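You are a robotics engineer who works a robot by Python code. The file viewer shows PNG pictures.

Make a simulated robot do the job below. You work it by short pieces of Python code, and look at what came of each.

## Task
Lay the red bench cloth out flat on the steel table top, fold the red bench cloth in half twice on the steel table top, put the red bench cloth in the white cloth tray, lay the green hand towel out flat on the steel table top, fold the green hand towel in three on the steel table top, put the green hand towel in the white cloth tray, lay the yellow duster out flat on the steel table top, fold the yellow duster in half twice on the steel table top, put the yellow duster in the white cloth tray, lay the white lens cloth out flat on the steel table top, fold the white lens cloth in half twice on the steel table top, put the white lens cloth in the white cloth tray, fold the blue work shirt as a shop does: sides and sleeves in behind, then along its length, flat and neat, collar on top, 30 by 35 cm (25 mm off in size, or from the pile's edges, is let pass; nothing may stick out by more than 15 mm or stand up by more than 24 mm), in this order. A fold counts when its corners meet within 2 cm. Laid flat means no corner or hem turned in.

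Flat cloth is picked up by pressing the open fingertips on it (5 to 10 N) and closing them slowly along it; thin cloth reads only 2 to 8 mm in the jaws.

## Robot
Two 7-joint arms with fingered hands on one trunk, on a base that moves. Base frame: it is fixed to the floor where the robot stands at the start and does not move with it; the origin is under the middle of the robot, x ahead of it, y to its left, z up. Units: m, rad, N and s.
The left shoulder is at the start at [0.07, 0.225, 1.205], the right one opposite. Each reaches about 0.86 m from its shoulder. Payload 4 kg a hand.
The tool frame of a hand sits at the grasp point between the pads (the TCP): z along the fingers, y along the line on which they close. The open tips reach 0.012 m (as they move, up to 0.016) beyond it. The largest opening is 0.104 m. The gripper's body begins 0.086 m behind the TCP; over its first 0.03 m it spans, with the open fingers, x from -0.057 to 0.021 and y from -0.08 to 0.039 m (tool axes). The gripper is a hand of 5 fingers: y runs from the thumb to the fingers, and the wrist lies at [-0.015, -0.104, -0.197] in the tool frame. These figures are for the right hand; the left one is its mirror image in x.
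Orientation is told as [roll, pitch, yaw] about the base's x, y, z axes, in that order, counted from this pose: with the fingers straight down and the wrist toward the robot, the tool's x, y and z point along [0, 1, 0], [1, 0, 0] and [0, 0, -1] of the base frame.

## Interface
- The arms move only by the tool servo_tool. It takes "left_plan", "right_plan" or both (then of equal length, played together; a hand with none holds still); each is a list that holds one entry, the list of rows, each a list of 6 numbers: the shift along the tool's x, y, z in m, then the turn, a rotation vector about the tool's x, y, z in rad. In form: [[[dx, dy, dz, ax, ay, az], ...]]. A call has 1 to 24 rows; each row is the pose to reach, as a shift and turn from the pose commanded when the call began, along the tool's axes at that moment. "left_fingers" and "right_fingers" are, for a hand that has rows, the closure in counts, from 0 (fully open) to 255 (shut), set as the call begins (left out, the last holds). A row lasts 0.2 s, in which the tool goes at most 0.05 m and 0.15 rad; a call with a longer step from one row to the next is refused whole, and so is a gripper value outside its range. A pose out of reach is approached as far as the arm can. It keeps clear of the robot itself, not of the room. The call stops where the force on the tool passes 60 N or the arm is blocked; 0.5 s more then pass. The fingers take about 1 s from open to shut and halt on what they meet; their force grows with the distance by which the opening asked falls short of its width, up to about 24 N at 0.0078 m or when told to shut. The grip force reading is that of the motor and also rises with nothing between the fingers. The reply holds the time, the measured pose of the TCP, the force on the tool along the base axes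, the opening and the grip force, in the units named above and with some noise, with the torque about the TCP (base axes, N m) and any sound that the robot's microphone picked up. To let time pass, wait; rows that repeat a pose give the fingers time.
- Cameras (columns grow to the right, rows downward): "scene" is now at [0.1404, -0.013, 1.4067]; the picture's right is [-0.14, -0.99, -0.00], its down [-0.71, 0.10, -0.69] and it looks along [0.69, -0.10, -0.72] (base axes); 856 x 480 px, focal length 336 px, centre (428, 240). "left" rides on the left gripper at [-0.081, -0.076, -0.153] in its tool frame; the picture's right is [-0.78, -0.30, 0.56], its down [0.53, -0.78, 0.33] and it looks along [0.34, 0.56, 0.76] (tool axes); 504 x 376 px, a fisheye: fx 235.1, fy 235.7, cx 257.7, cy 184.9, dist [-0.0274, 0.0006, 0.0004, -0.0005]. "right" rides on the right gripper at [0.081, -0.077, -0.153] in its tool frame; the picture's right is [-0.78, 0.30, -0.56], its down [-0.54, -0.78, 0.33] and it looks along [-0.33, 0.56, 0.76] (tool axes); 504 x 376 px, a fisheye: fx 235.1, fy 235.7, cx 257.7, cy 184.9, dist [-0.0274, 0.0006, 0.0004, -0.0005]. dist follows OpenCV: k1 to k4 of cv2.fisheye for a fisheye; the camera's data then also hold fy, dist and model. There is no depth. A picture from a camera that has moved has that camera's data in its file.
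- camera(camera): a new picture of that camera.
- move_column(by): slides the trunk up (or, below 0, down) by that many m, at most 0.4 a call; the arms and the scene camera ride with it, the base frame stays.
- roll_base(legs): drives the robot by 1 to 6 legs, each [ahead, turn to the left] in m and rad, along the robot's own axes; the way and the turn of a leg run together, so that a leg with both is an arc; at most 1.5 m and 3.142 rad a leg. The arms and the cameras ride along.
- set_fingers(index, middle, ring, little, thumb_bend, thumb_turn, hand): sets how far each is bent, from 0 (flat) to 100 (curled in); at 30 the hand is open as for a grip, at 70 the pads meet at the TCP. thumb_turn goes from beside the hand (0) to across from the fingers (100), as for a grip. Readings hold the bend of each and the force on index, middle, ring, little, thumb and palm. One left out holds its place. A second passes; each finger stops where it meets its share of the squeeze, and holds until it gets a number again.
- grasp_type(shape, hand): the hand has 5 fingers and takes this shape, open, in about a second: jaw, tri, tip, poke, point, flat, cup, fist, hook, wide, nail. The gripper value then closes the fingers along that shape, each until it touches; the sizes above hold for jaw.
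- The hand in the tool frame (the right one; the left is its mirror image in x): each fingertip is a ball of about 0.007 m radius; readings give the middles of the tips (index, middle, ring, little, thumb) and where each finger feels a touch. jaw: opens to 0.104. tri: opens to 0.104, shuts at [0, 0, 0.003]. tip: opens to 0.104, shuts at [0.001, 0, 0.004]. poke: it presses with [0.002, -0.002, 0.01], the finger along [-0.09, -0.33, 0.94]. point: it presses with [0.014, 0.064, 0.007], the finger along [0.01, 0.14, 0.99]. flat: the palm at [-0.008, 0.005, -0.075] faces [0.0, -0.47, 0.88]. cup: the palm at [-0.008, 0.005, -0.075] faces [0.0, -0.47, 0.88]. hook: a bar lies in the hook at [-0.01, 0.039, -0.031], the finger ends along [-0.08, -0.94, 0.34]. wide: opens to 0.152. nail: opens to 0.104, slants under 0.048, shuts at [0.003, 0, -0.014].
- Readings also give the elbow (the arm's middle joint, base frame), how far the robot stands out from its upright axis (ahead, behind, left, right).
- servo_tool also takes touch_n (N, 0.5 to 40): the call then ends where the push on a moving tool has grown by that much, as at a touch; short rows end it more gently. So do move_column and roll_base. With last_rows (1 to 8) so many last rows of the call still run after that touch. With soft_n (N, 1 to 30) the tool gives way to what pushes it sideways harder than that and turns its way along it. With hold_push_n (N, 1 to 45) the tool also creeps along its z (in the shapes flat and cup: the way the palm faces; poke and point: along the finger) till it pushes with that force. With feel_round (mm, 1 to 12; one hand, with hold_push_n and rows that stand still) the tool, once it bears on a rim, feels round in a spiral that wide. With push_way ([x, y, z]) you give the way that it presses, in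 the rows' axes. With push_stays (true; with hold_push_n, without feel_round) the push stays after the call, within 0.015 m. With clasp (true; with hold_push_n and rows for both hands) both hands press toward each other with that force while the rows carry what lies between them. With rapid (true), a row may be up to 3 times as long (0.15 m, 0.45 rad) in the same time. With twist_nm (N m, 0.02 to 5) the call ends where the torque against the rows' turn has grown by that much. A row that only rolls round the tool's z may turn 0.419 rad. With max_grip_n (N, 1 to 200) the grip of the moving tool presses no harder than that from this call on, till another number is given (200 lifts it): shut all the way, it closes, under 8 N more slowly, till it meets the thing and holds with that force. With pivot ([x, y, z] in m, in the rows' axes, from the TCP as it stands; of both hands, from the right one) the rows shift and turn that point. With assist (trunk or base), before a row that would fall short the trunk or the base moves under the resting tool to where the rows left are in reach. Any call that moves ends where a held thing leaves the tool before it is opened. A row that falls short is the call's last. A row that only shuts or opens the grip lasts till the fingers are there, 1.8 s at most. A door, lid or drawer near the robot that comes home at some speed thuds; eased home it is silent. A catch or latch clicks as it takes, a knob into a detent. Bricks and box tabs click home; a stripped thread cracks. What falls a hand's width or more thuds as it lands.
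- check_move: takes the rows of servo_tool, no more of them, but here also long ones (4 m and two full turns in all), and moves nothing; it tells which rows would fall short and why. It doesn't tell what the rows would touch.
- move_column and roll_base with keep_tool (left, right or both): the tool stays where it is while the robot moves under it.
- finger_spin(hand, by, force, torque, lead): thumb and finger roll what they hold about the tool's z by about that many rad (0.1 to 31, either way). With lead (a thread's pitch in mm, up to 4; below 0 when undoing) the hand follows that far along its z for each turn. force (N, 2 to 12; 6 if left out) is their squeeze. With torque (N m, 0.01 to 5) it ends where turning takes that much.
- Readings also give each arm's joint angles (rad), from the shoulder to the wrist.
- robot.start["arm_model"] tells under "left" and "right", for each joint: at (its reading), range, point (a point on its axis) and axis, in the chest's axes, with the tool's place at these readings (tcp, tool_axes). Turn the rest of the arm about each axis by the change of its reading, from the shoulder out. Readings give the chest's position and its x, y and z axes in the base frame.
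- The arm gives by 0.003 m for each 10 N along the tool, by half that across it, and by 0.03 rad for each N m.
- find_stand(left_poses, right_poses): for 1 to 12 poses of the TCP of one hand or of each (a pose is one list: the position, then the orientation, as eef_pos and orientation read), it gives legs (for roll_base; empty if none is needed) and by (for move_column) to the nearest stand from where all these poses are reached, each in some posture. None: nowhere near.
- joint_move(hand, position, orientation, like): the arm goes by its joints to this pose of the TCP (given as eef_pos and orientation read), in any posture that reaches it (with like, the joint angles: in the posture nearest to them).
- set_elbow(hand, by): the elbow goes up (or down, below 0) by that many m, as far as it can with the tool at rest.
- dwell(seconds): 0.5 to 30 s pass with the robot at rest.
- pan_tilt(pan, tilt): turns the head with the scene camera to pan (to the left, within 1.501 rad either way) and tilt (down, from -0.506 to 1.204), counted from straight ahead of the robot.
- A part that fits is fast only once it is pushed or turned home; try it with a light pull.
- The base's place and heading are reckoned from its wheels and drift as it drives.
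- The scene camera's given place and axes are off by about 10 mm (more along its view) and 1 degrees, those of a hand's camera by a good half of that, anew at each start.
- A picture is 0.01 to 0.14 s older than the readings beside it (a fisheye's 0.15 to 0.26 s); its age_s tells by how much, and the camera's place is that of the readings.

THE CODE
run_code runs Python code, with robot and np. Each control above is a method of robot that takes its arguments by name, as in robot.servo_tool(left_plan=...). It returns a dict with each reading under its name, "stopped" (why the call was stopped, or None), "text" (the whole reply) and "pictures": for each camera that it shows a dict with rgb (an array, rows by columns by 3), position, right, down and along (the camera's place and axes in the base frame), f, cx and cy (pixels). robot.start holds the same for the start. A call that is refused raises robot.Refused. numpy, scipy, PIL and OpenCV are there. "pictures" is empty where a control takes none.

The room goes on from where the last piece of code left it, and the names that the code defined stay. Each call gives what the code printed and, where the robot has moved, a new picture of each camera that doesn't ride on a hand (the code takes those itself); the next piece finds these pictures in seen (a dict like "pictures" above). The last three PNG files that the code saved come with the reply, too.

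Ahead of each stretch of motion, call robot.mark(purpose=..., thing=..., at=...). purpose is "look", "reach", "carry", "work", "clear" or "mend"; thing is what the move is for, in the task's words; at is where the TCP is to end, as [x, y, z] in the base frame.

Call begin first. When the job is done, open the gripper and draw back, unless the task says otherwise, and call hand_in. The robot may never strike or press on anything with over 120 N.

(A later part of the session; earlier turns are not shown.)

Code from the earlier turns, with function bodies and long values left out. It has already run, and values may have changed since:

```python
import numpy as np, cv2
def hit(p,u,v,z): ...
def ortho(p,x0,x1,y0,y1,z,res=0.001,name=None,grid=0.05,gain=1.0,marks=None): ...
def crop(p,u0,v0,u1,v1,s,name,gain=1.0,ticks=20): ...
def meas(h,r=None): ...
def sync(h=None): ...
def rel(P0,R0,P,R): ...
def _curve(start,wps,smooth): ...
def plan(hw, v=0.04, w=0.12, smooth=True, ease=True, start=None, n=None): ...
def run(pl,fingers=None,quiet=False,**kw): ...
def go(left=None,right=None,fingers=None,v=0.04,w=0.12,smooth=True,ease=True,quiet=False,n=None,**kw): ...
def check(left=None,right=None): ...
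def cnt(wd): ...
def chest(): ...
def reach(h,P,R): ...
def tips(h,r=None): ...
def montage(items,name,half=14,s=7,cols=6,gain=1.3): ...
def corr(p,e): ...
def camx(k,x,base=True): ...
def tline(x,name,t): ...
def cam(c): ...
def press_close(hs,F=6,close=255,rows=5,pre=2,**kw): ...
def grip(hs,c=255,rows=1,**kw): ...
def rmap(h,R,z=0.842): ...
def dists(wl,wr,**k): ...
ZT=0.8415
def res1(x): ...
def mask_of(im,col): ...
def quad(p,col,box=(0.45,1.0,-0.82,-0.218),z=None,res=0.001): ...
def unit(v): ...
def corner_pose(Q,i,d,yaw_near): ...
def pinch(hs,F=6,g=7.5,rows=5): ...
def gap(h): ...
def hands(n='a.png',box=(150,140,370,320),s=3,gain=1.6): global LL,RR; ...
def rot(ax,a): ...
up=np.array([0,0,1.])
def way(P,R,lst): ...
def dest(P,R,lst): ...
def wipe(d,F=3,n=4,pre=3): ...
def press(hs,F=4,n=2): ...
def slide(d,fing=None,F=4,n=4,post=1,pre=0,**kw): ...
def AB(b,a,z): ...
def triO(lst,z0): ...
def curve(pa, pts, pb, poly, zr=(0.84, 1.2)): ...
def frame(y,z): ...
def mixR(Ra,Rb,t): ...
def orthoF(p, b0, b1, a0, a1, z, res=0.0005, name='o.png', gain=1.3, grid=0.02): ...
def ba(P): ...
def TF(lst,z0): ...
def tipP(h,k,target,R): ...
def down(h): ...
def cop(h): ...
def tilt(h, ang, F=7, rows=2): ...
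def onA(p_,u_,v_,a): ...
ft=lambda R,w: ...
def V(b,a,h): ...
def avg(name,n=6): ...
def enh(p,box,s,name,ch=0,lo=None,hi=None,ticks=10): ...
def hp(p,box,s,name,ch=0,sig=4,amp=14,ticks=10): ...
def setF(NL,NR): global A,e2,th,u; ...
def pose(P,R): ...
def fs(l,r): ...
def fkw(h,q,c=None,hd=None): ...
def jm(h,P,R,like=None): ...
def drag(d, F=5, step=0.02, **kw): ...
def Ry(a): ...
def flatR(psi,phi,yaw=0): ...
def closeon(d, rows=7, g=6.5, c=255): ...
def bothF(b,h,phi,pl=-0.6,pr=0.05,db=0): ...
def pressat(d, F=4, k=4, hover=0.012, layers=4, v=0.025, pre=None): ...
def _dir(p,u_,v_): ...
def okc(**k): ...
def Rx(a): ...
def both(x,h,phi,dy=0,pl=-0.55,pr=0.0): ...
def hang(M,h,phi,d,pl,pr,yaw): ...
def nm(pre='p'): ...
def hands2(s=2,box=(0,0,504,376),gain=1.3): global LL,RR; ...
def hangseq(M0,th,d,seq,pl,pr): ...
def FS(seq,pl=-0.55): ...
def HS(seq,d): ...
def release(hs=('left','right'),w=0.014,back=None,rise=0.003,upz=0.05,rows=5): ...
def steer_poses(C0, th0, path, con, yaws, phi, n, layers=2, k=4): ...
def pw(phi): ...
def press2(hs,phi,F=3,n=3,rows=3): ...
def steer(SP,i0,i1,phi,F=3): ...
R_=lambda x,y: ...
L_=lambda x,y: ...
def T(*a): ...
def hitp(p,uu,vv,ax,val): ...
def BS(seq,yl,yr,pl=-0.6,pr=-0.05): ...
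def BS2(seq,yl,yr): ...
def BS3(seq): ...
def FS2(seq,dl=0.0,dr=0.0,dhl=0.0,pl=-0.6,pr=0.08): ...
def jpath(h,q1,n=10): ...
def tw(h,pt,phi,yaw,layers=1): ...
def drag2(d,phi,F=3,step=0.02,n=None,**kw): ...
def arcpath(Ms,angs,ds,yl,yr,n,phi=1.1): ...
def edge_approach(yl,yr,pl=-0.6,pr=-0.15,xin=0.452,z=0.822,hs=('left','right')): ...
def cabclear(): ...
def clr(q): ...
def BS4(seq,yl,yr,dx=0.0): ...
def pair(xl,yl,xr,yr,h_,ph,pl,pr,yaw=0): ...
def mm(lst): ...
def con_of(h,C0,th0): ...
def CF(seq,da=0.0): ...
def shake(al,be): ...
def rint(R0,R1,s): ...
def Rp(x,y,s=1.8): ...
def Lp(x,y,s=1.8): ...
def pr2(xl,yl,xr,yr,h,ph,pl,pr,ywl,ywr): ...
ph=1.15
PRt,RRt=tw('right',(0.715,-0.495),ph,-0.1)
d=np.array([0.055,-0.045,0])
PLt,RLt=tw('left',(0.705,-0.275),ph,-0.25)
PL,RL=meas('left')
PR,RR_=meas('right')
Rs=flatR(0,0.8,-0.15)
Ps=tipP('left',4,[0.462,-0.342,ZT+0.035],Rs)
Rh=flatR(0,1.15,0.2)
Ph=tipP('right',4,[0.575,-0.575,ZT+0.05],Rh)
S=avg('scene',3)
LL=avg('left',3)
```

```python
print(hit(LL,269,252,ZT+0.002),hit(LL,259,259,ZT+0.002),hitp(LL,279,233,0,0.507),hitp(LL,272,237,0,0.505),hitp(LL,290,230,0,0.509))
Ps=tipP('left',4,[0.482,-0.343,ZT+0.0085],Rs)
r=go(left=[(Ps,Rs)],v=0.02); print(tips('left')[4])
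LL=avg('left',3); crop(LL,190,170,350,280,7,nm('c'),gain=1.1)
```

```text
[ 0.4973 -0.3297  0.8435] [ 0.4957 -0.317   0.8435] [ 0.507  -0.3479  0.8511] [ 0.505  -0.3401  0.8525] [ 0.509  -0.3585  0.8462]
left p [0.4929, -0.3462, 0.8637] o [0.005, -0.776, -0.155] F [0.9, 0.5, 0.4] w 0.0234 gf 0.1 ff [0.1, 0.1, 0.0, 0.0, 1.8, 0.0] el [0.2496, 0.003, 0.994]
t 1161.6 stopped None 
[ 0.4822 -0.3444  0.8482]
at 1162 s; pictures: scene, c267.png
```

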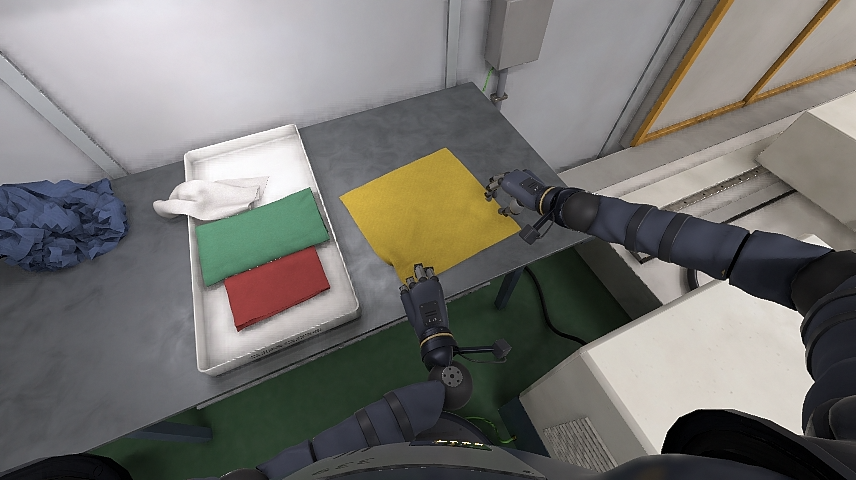

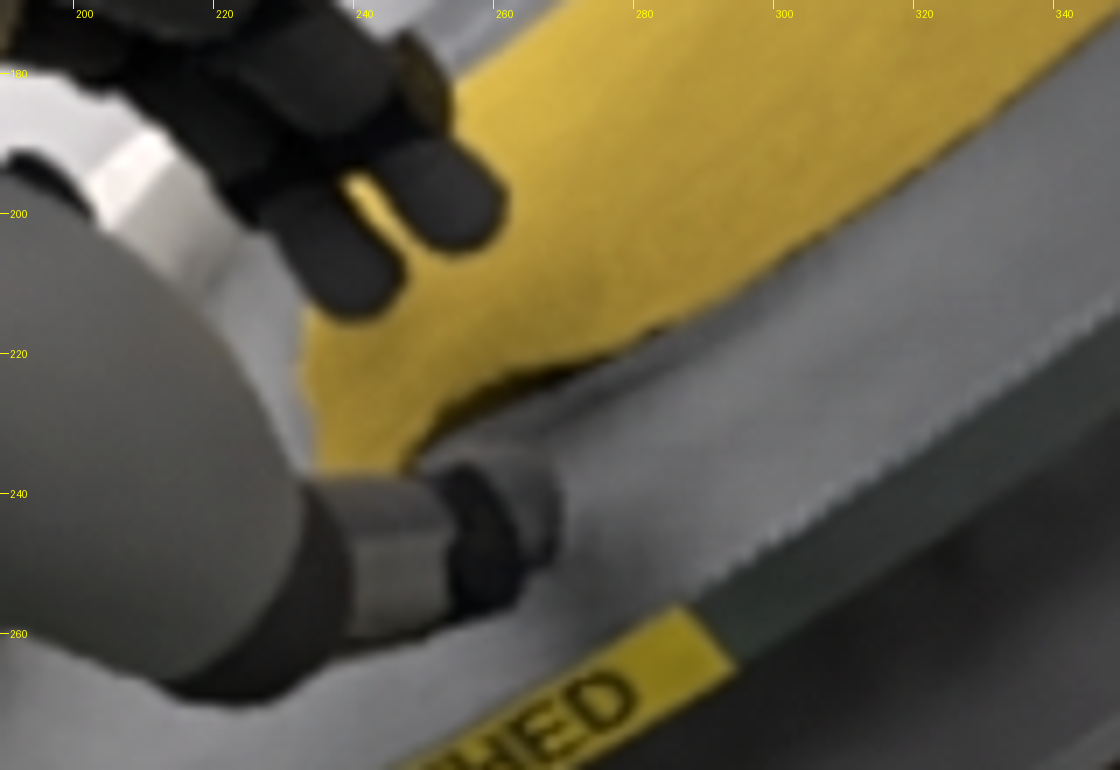

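```python
Ps=tipP('left',4,[0.518,-0.339,ZT+0.0088],Rs)
r=go(left=[(Ps,Rs)],v=0.012); print(tips('left')[4])
LL=avg('left',3); crop(LL,190,170,350,280,7,nm('c'),gain=1.1)
```

```text
left p [0.5283, -0.3416, 0.8636] o [0.005, -0.776, -0.156] F [-1.0, -0.5, 3.5] w 0.0233 gf 0.1 ff [0.0, 0.0, 0.0, 0.0, 3.9, 0.0] el [0.2674, 0.0069, 0.9937]
t 1163.0 stopped None 
[ 0.5176 -0.3398  0.8481]
at 1163 s; pictures: scene, c268.png
```

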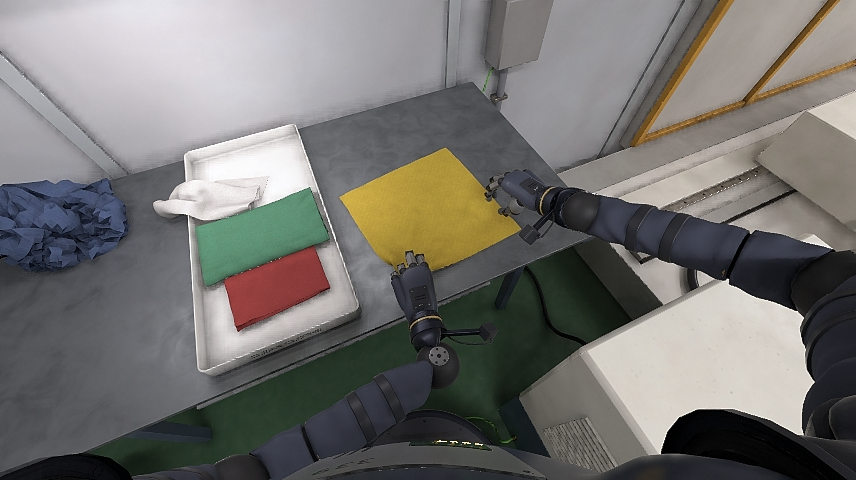

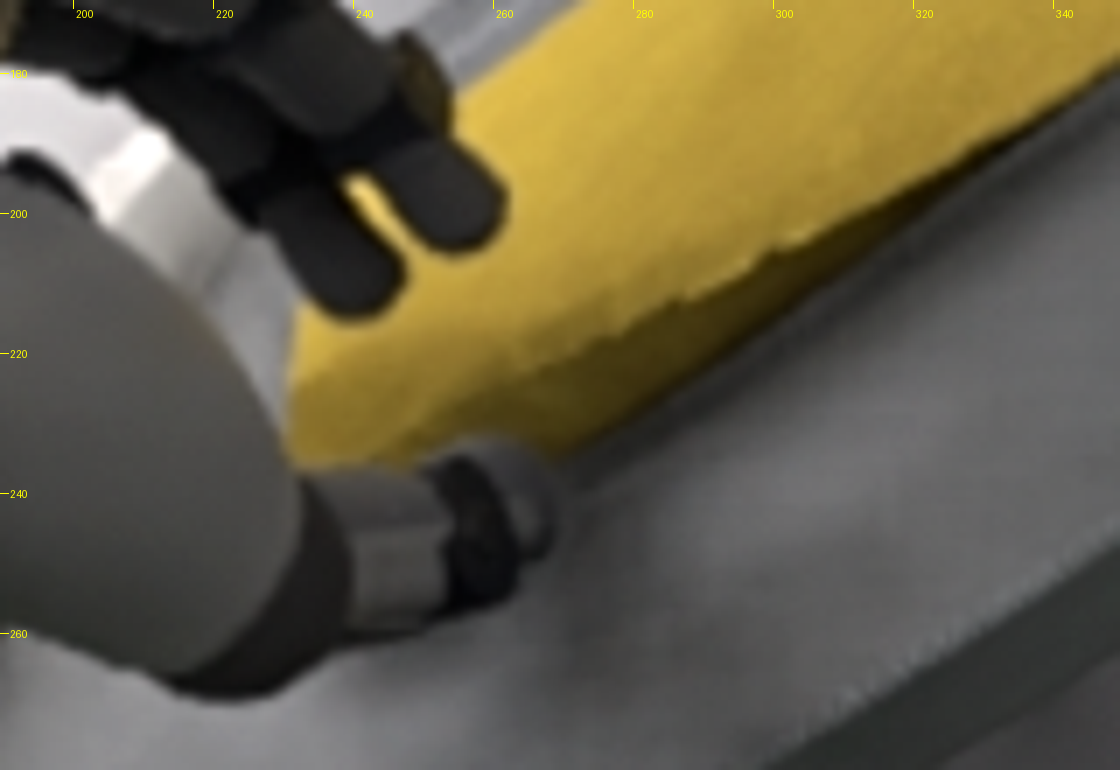

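```python
robot.mark(purpose='mend',thing='yellow duster',at=[0.47,-0.33,0.91])
r=go(left=[(tipP('left',4,[0.49,-0.341,ZT+0.011],Rs),Rs),(tipP('left',4,[0.455,-0.29,ZT+0.05],flatR(0,1.05,-0.25)),flatR(0,1.05,-0.25))],v=0.025)
LL=avg('left',3); crop(LL,190,150,390,290,6,nm('c'),gain=1.1)
S=avg('scene',3); ortho(S,0.42,0.72,-0.50,-0.20,ZT+0.002,res=0.0004,name=nm('o'))
```

```text
left p [0.4686, -0.2948, 0.9003] o [0.004, -0.522, -0.256] F [0.1, 1.0, 0.2] w 0.0231 gf 0.1 ff [0.0, 0.0, 0.0, 0.0, 0.0, 0.0] el [0.2343, 0.0714, 1.0023]
t 1164.7 stopped None
at 1165 s; pictures: scene, c269.png, o270.png
```

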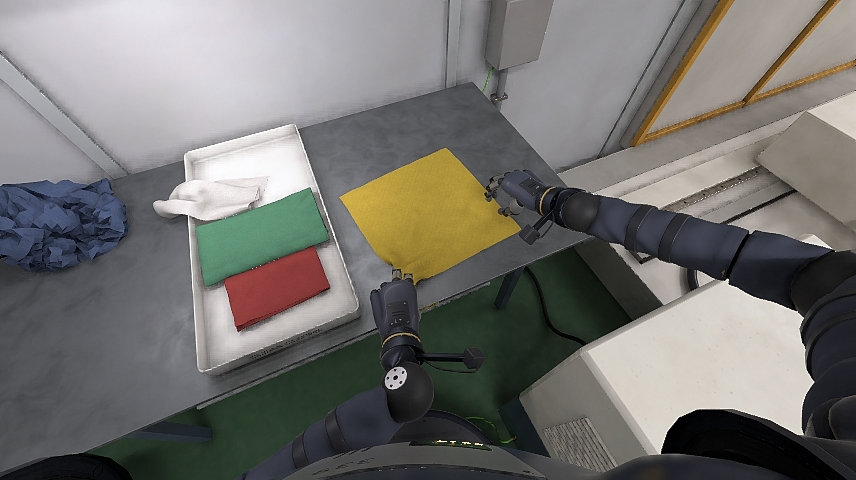

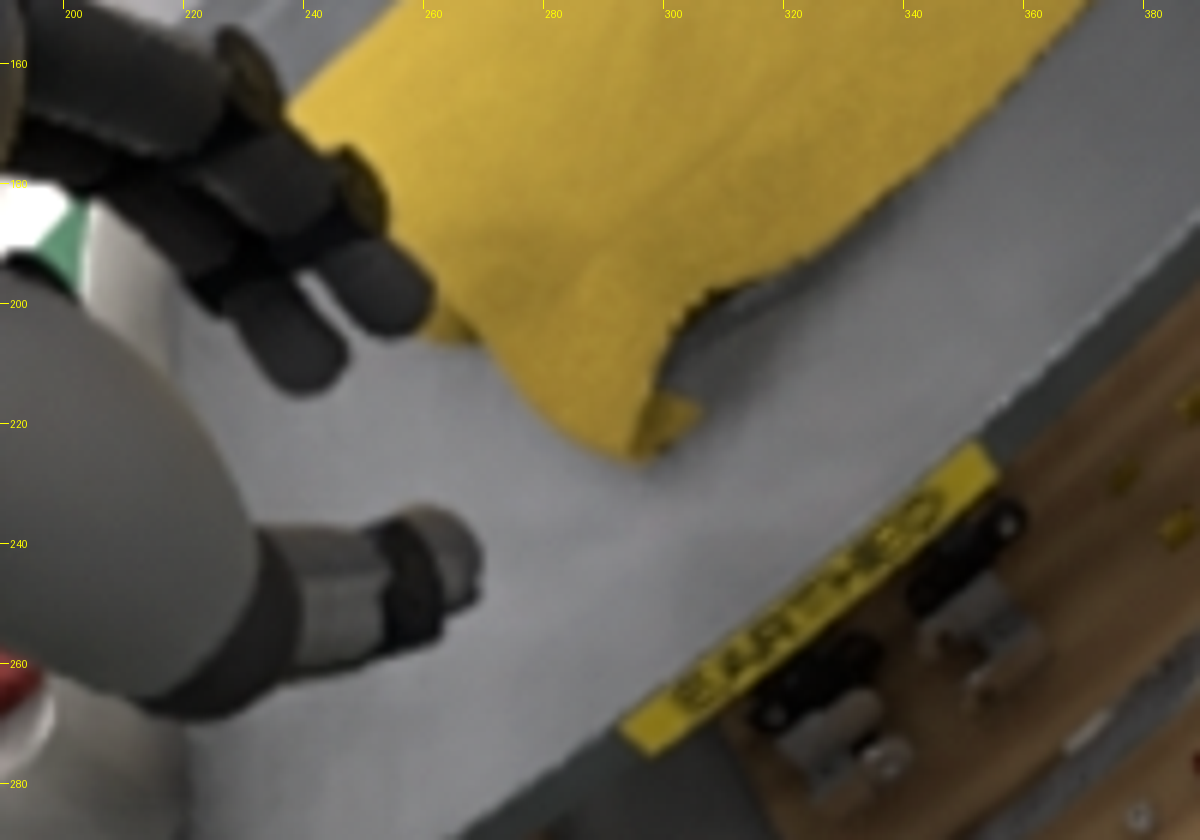

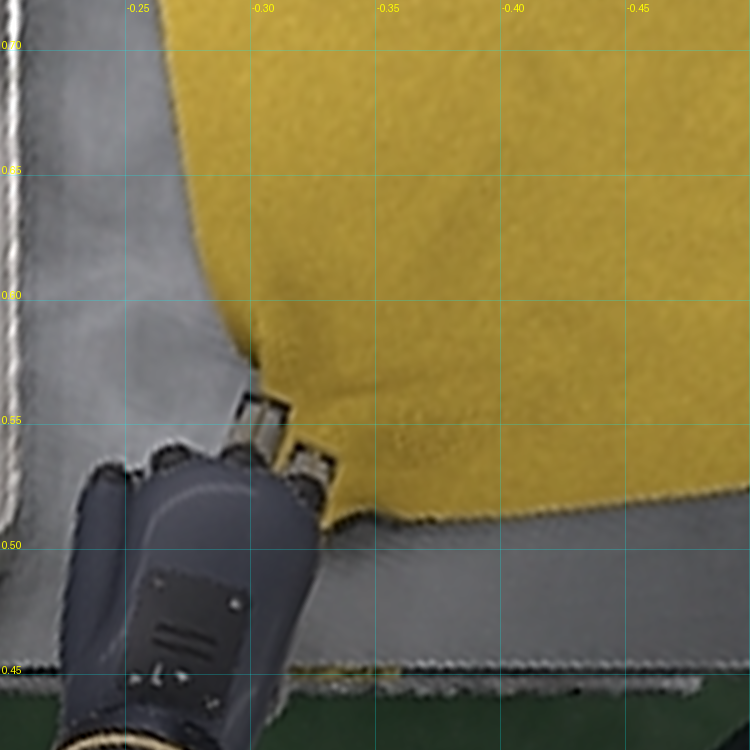

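```python
C0=np.array([0.678,-0.4345]); th0=0.135; ph=1.15
def cp(C,t,b,a): return np.array([C[0]+b*np.cos(t)-a*np.sin(t),C[1]+b*np.sin(t)+a*np.cos(t)])
PLt,RLt=tw('left',cp(C0,th0,-0.025,0.118),ph,-0.2); PRt,RRt=tw('right',cp(C0,th0,-0.025,-0.118),ph,0.1)
robot.mark(purpose='work',thing='yellow duster',at=[0.56,-0.40,0.86])
r=go(left=[(PLt+np.array([-0.03,0,0.04]),RLt),(PLt+up*0.003,RLt)],right=[(PRt+np.array([-0.02,0,0.035]),RRt),(PRt+up*0.002,RRt)],v=0.035)
press2(('left','right'),ph)
con={h:con_of(h,C0,th0) for h in ('left','right')}; print(con)
SP=steer_poses(C0,th0,[(0.575,-0.407,0.10)],con,{'left':(-0.2,-0.2),'right':(0.1,0.05)},ph,7,layers=1)
steer(SP,0,7,ph); print(cabclear())
S=avg('scene',3); ortho(S,0.35,0.85,-0.70,-0.15,ZT+0.002,res=0.0005,name=nm('o')); hands2(s=1.8)
```

```text
left p [0.6554, -0.3222, 0.8619] o [0.006, -0.424, -0.203] F [-0.3, -0.7, 0.0] w 0.0231 gf 0.1 ff [0.0, 0.1, 0.0, 0.0, 0.1, 0.0] el [0.3435, -0.0, 1.01]
right p [0.6872, -0.5535, 0.8619] o [0.001, -0.418, 0.101] F [-0.3, 0.2, -0.4] w 0.0238 gf 0.0 ff [0.0, 0.0, 0.0, 0.1, 0.0, 0.0] el [0.2391, -0.6331, 1.1361]
t 1166.8 stopped None 
press [([0.6551, -0.3222, 0.8605], [-0.2, 0.2, 2.4], [0.0, 0.0, 0.1, 0.0, 0.0, 0.0]), ([0.6876, -0.5539, 0.8601], [-0.1, 0.3, 3.4], [0.1, 0.0, 0.0, 0.0, 0.0, 0.1])]
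{'left': (np.float64(-0.022310389801165797), np.float64(0.11934853058841585)), 'right': (np.float64(-0.02272831727819688), np.float64(-0.11855227313663616))}
left p [0.5568, -0.295, 0.8608] o [0.004, -0.426, -0.201] F [0.0, -0.3, 4.5] w 0.0243 gf 0.1 ff [0.0, 0.0, 0.0, 0.1, 0.1, 0.0] el [0.2749, 0.0453, 0.9957]
right p [0.5801, -0.5276, 0.8614] o [-0.002, -0.423, 0.051] F [0.7, 0.8, 4.0] w 0.0254 gf 0.0 ff [0.0, 0.0, 0.1, 0.1, 0.0, 0.0] el [0.1223, -0.6442, 1.0949]
t 1169.8 stopped None 
0.159
at 1171 s; pictures: scene, o271.png, h272.png
```

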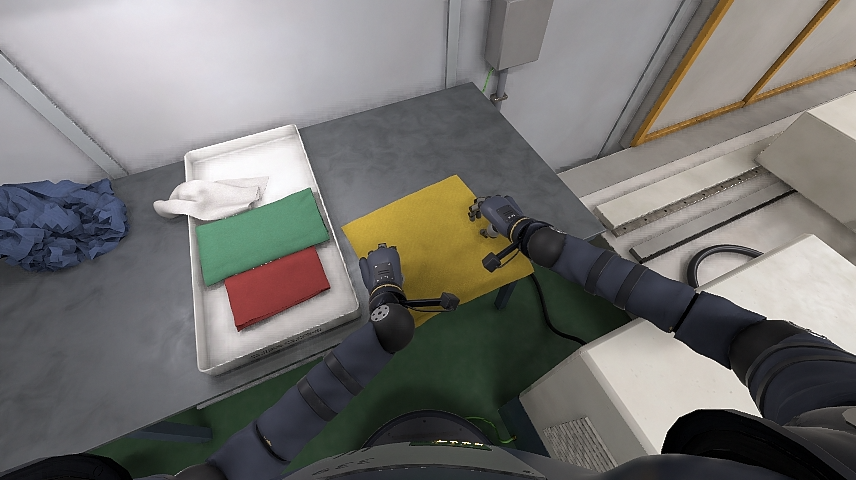

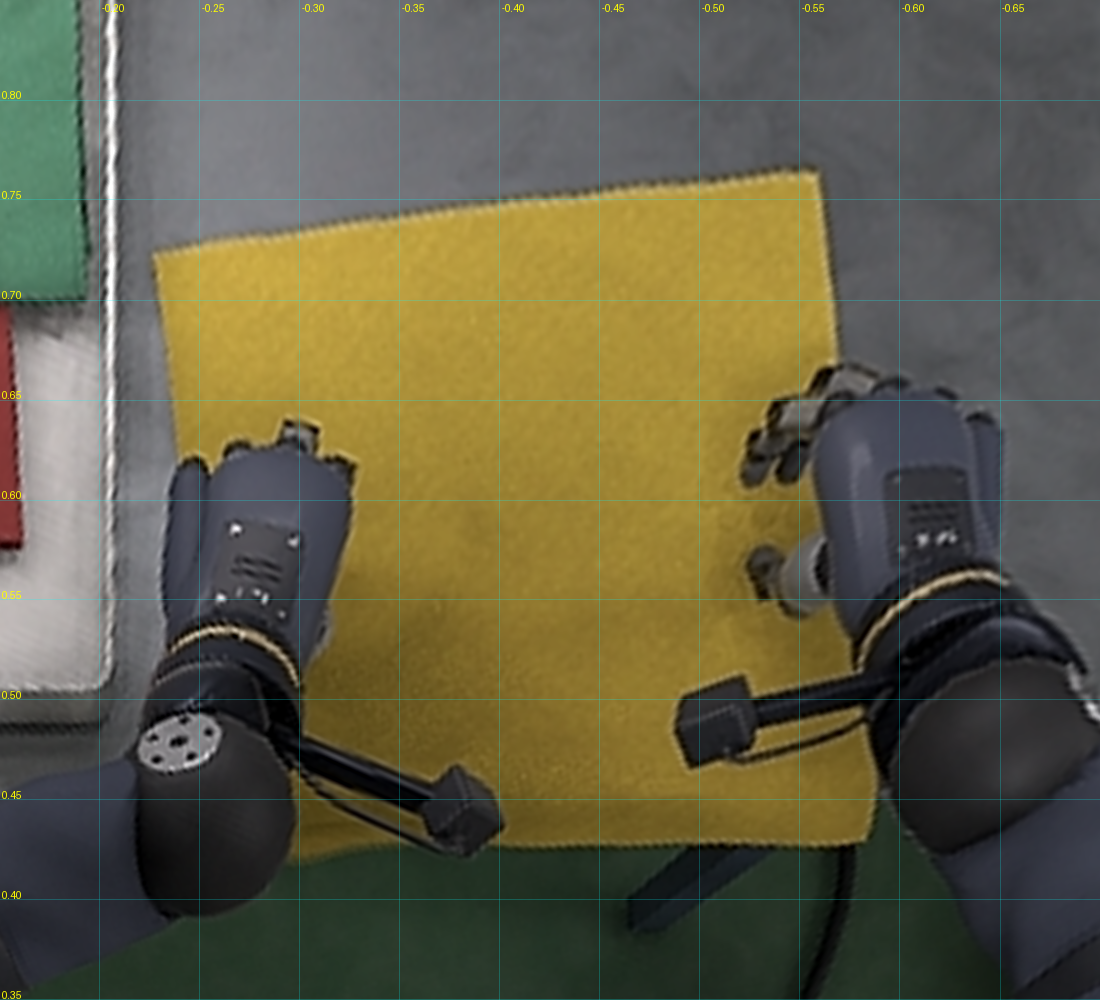

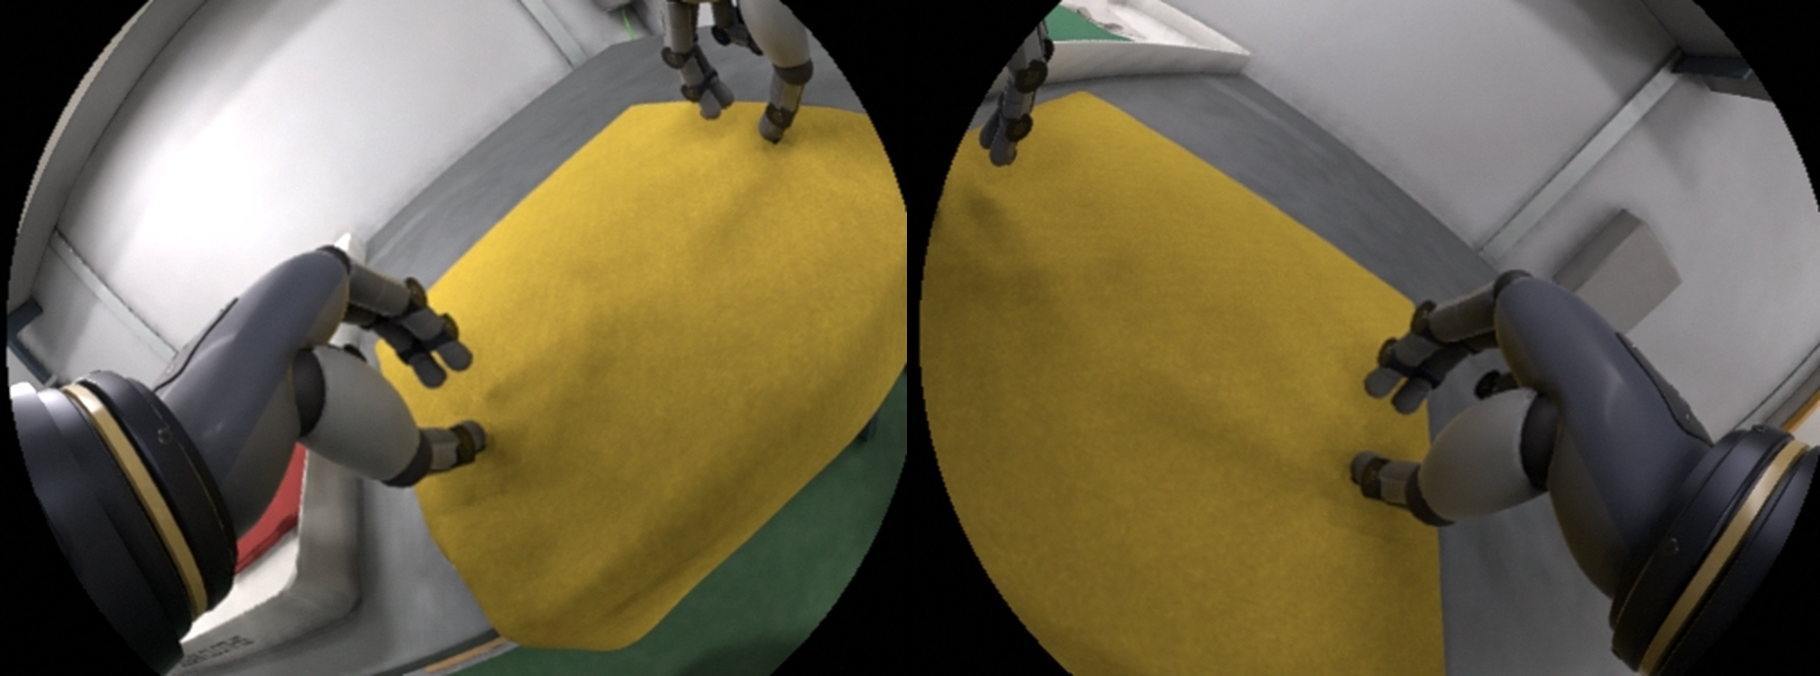

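```python
C1=np.array([0.575,-0.407]); th1=0.10
SP=steer_poses(C1,th1,[(0.632,-0.395,-0.015)],con,{'left':(-0.2,-0.15),'right':(0.05,0.0)},ph,6,layers=1)
steer(SP,0,6,ph); hands2(s=1.8)
```

```text
left p [0.6271, -0.2775, 0.8607] o [0.002, -0.427, -0.156] F [0.6, -0.4, 2.8] w 0.023 gf 0.0 ff [0.0, 0.0, 0.0, 0.0, 0.1, 0.0] el [0.3114, 0.0385, 1.0012]
right p [0.6235, -0.5132, 0.8621] o [0.0, -0.417, 0.0] F [0.0, -0.5, 2.6] w 0.0233 gf 0.1 ff [0.0, 0.0, 0.1, 0.1, 0.0, 0.1] el [0.1642, -0.6216, 1.0828]
t 1172.5 stopped None
at 1173 s; pictures: scene, h273.png
```

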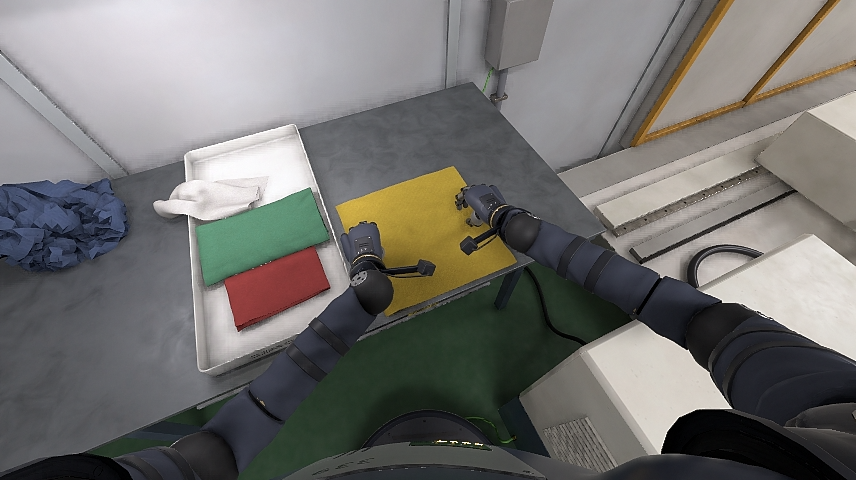

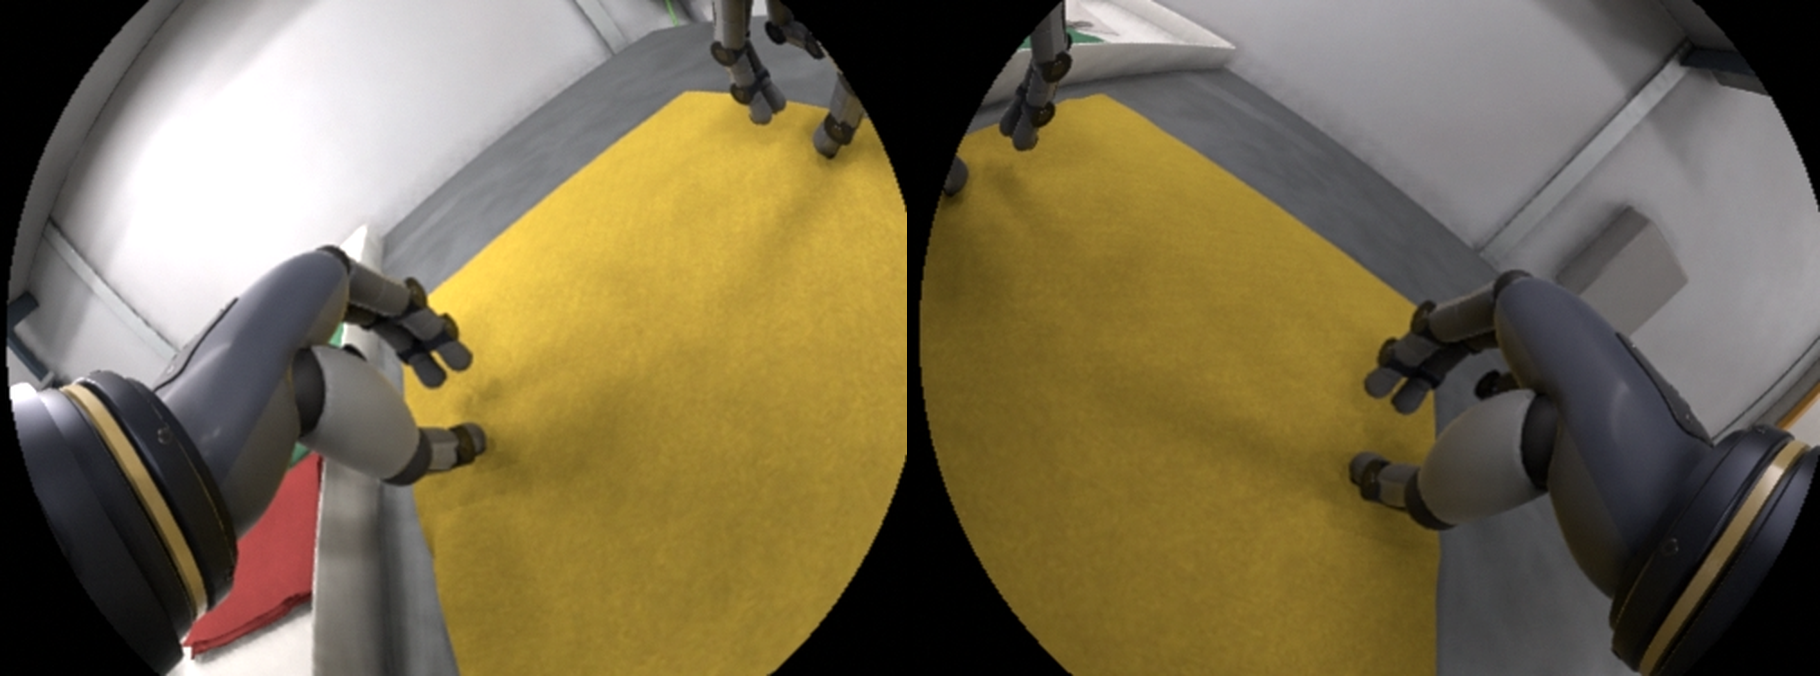

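```python
robot.mark(purpose='clear',thing='yellow duster',at=[0.54,-0.40,0.91])
PL,RL=meas('left'); PR,RR_=meas('right')
r=go(left=[(PL+up*0.035,RL),(np.array([0.535,-0.275,0.91]),RL)],right=[(PR+up*0.035,RR_),(np.array([0.545,-0.513,0.91]),RR_)],v=0.035)
hands2(s=1.8)
```

```text
left p [0.5355, -0.2771, 0.911] o [0.002, -0.429, -0.153] F [-0.5, -0.4, -0.1] w 0.0247 gf 0.0 ff [0.0, 0.1, 0.0, 0.0, 0.0, 0.0] el [0.2768, 0.0586, 0.9963]
right p [0.5454, -0.514, 0.9073] o [0.001, -0.423, -0.002] F [0.4, 0.1, 0.7] w 0.024 gf 0.1 ff [0.0, 0.0, 0.0, 0.0, 0.1, 0.1] el [0.0904, -0.6555, 1.1079]
t 1174.3 stopped None
at 1174 s; pictures: scene, h274.png
```

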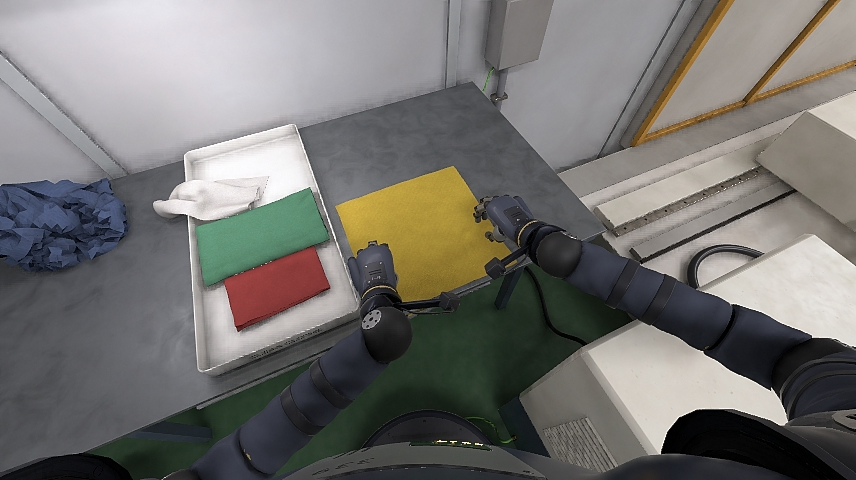

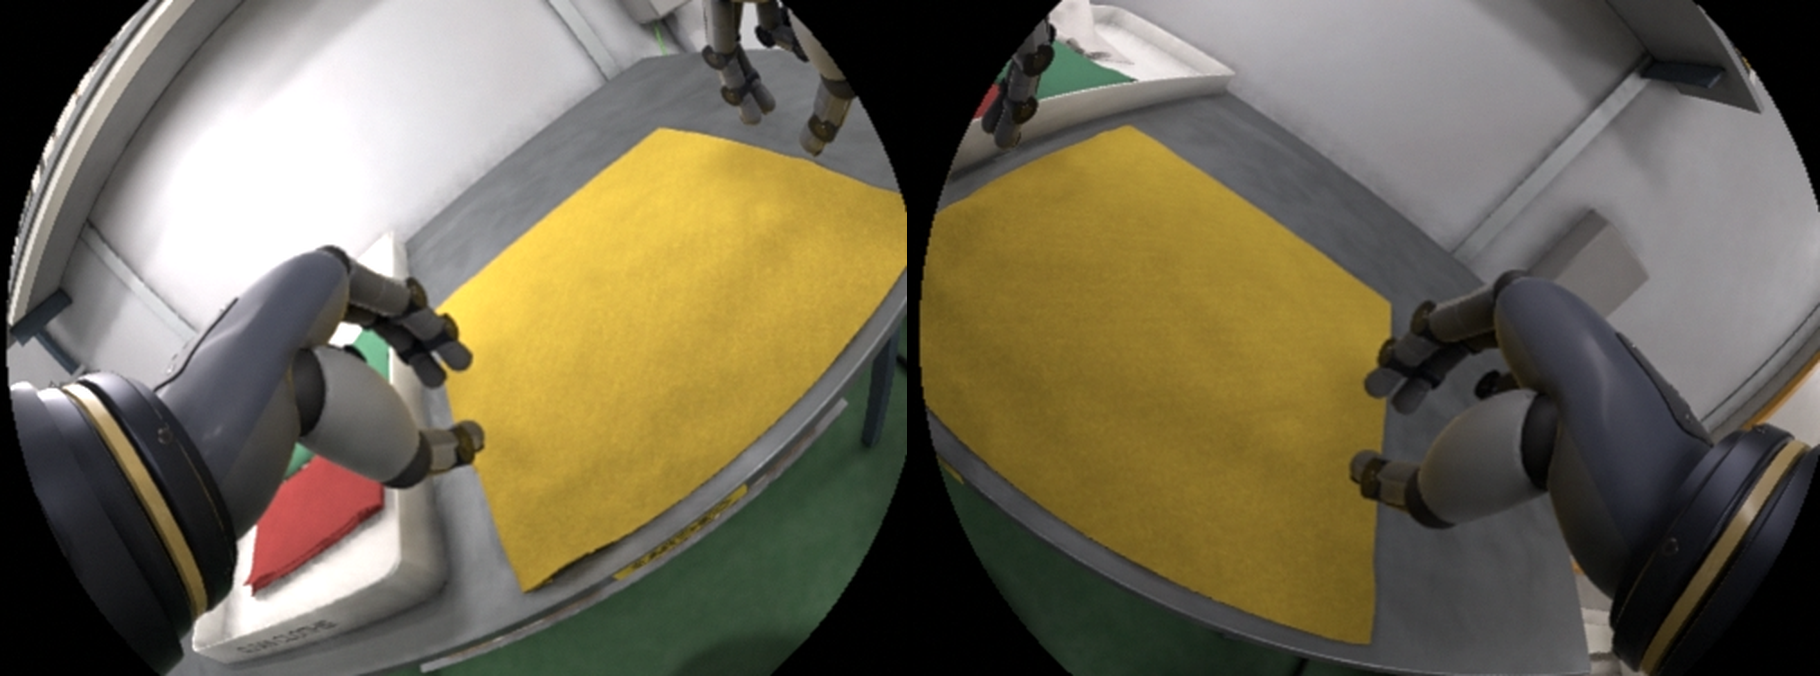

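```python
LL=avg('left',3); crop(LL,240,220,400,350,6,nm('c'),gain=1.1); ortho(LL,0.42,0.66,-0.42,-0.18,ZT+0.002,res=0.0003,name=nm('o'))
S=avg('scene',3); ortho(S,0.40,0.85,-0.65,-0.15,ZT+0.002,res=0.0005,name=nm('o'))
print(hit(*Lp(525,592),ZT+0.002),hit(*Rp(1370,643),ZT+0.002))
```

```text
[ 0.462  -0.2515  0.8435] [ 0.4657 -0.5601  0.8435]
at 1174 s; pictures: c275.png, o276.png, o277.png
```

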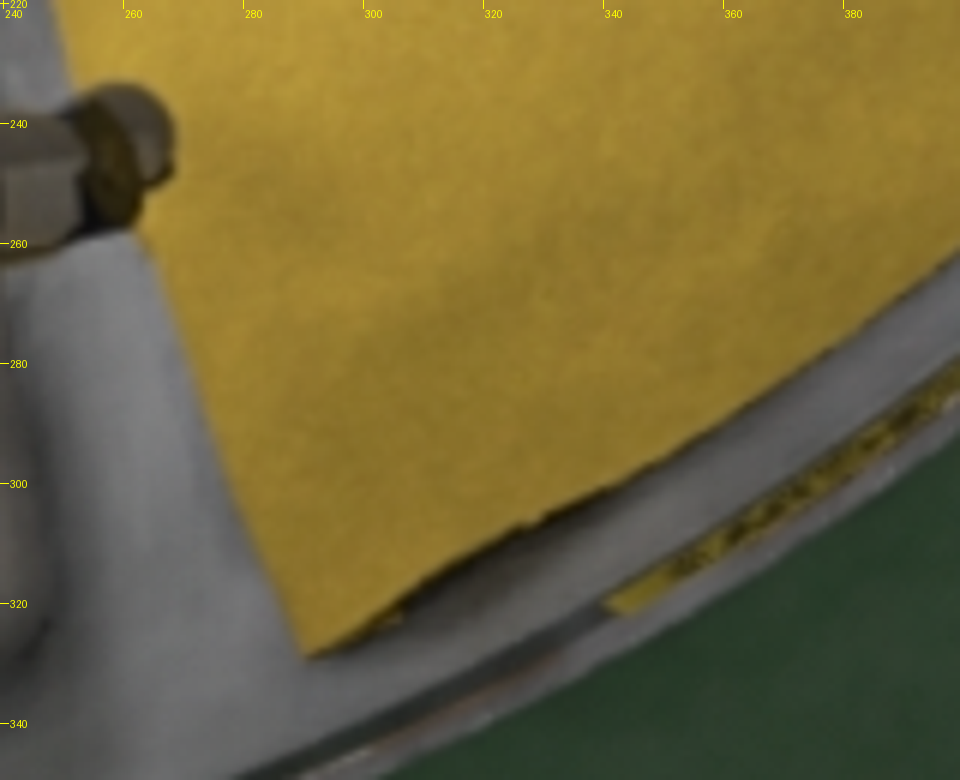

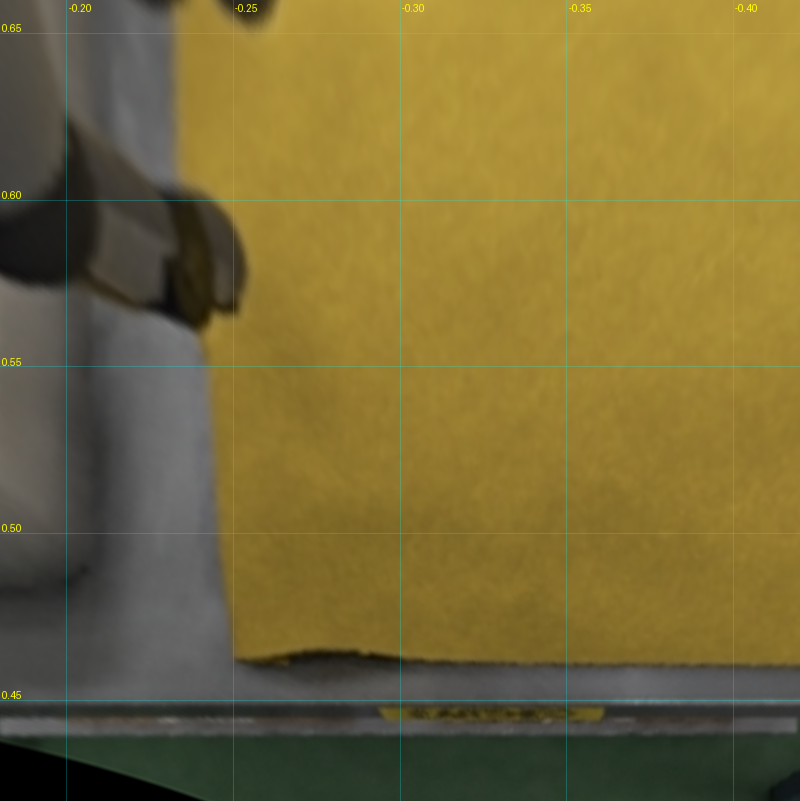

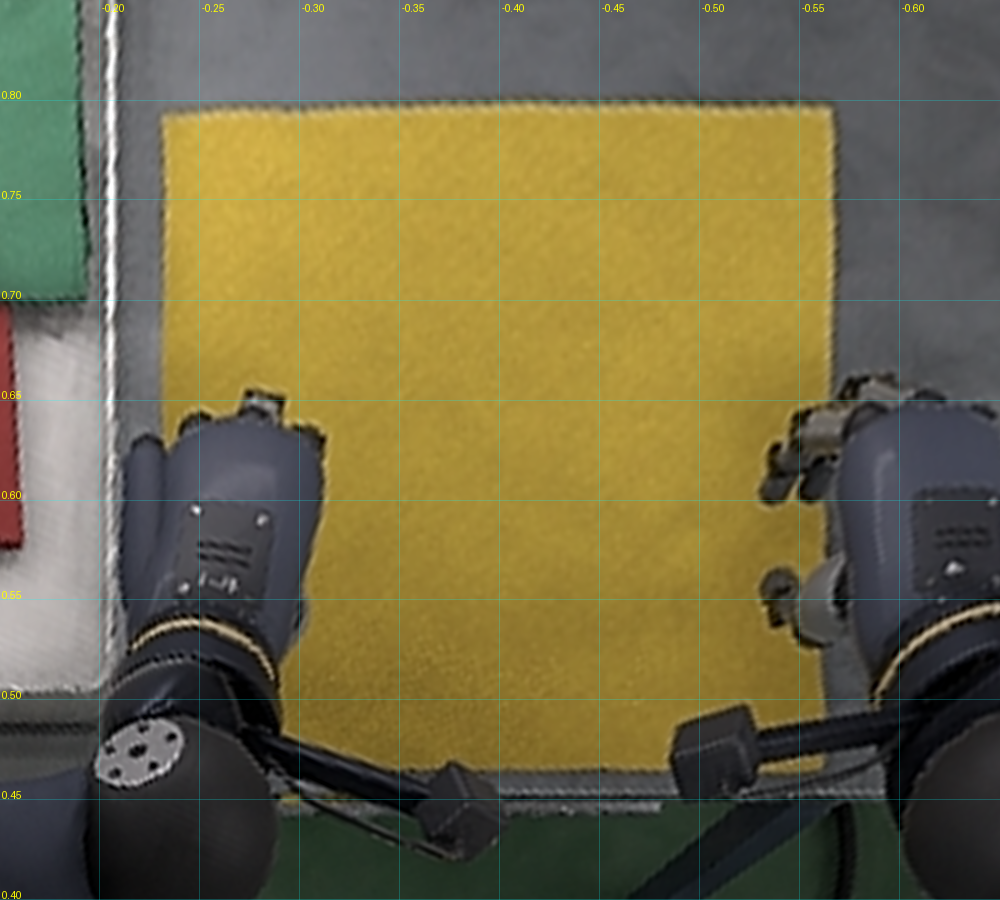

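```python
C0=np.array([0.63,-0.397]); th0=0.0
PLt,RLt=tw('left',cp(C0,th0,0.002,0.118),ph,-0.15); PRt,RRt=tw('right',cp(C0,th0,0.002,-0.118),ph,0.0)
robot.mark(purpose='mend',thing='yellow duster',at=[0.51,-0.40,0.86])
r=go(left=[(PLt+np.array([-0.02,0,0.03]),RLt),(PLt+up*0.002,RLt)],right=[(PRt+np.array([-0.02,0,0.03]),RRt),(PRt+up*0.002,RRt)],v=0.035)
press2(('left','right'),ph)
con={h:con_of(h,C0,th0) for h in ('left','right')}; print(con)
SP=steer_poses(C0,th0,[(0.49,-0.397,0.0)],con,{'left':(-0.15,-0.15),'right':(0.0,0.0)},ph,7,layers=1)
steer(SP,0,7,ph); print(cabclear())
hands2(s=1.8)
```

```text
left p [0.6485, -0.2824, 0.8646] o [0.002, -0.422, -0.146] F [0.5, 0.5, 0.2] w 0.0247 gf 0.1 ff [0.0, 0.0, 0.0, 0.1, 0.0, 0.0] el [0.3371, 0.0377, 1.0043]
right p [0.6489, -0.5165, 0.8635] o [-0.002, -0.426, 0.002] F [-0.2, -0.2, 0.4] w 0.024 gf 0.1 ff [0.0, 0.0, 0.0, 0.1, 0.0, 0.0] el [0.1847, -0.6125, 1.0837]
t 1176.0 stopped None 
press [([0.6487, -0.2835, 0.861], [-0.6, -1.2, 0.0], [0.0, 0.0, 0.1, 0.0, 0.1, 0.0]), ([0.6489, -0.5167, 0.8608], [-0.3, 0.3, 1.5], [0.1, 0.0, 0.0, 0.0, 0.1, 0.2])]
press [([0.6491, -0.2831, 0.859], [-0.2, 0.6, 3.3], [0.0, 0.0, 0.1, 0.0, 0.0, 0.1]), ([0.6484, -0.5163, 0.8606], [0.0, 0.1, 4.3], [0.0, 0.0, 0.0, 0.1, 0.0, 0.0])]
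{'left': (np.float64(0.0038946843020345456), np.float64(0.11563515915458744)), 'right': (np.float64(0.0018908199988949548), np.float64(-0.11940559979626675))}
left p [0.508, -0.2841, 0.8599] o [0.0, -0.424, -0.146] F [-0.6, -0.2, 4.6] w 0.0239 gf 0.1 ff [0.0, 0.0, 0.0, 0.0, 0.1, 0.1] el [0.2427, 0.0518, 0.9972]
right p [0.5096, -0.5157, 0.8608] o [-0.002, -0.427, 0.0] F [-0.7, 0.4, 5.0] w 0.0242 gf 0.0 ff [0.1, 0.0, 0.0, 0.0, 0.1, 0.0] el [0.0486, -0.6318, 1.0834]
t 1180.2 stopped None 
0.134
at 1181 s; pictures: scene, h278.png
```

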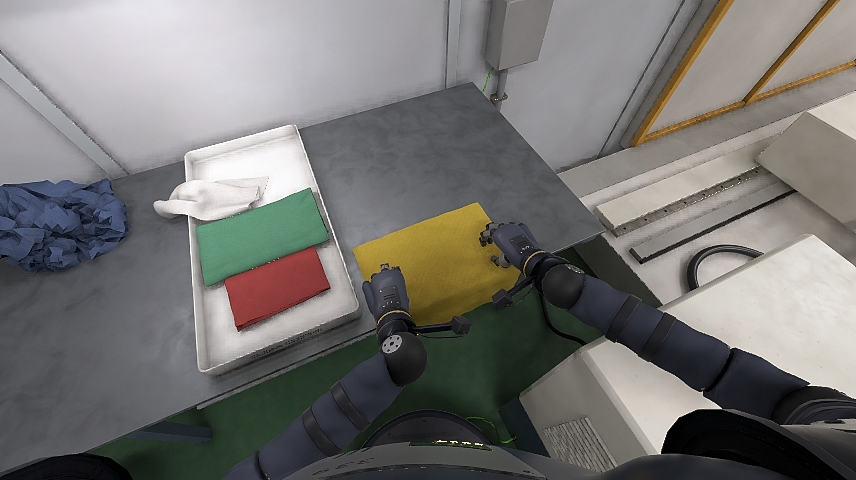

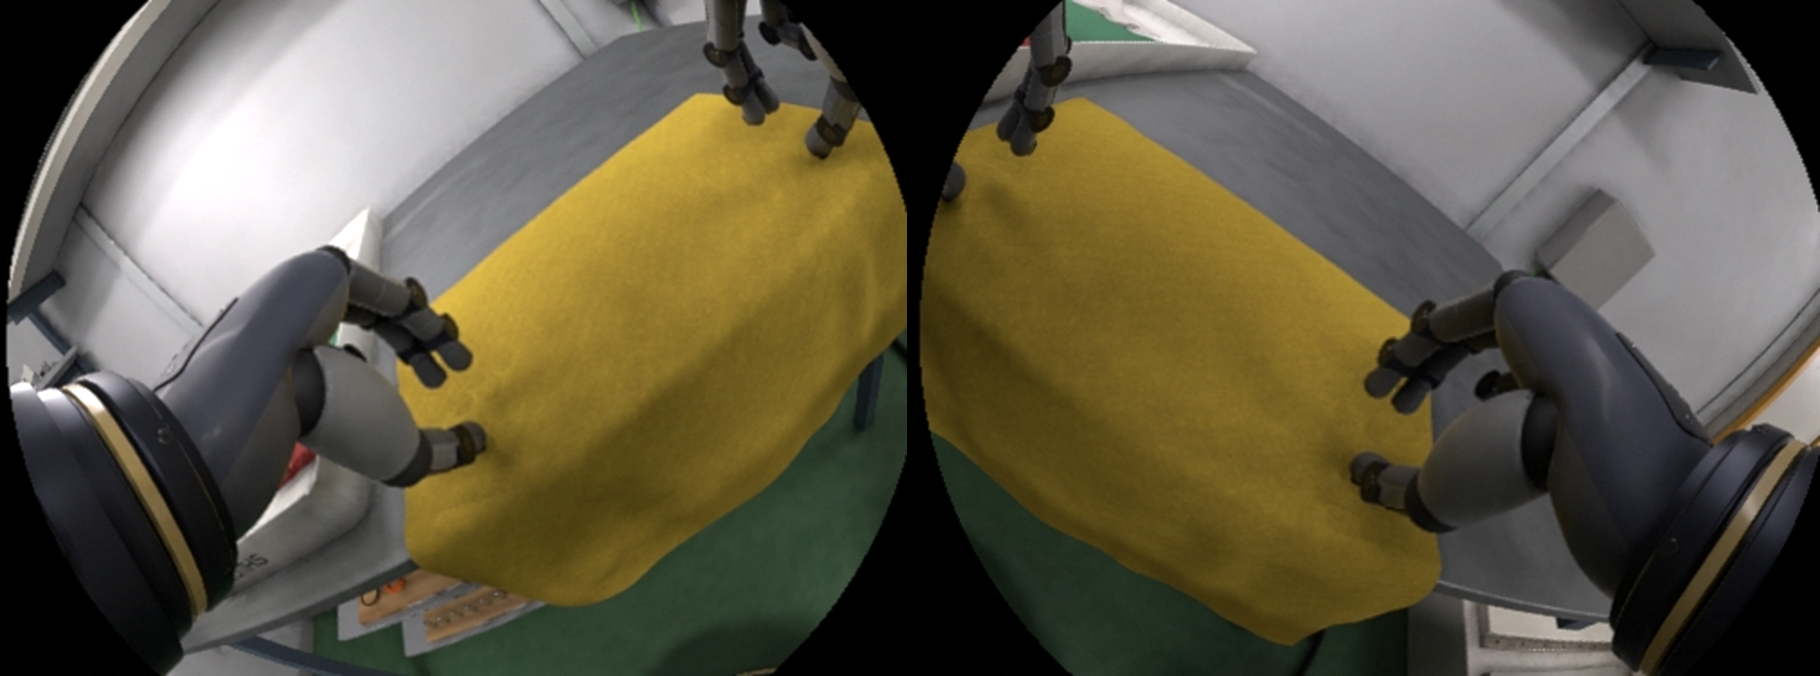

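```python
LL=avg('left',4); crop(LL,210,250,400,360,6,nm('c'),gain=1.5)
S=avg('scene',3); crop(S,350,250,520,380,6,nm('c'),gain=1.3)
for q in [(410,550),(480,585),(560,605),(600,600),(630,585),(700,528)]: print(q,hitp(*Lp(*q),0,0.435).round(3))
print(hitp(*Rp(1290,643),0,0.435).round(3))
```

```text
(410, 550) [ 0.435 -0.256  0.866]
(480, 585) [ 0.435 -0.252  0.819]
(560, 605) [ 0.435 -0.256  0.753]
(600, 600) [ 0.435 -0.271  0.728]
(630, 585) [ 0.435 -0.29   0.725]
(700, 528) [ 0.435 -0.342  0.743]
[ 0.435 -0.553  0.728]
at 1182 s; pictures: c279.png, c280.png
```

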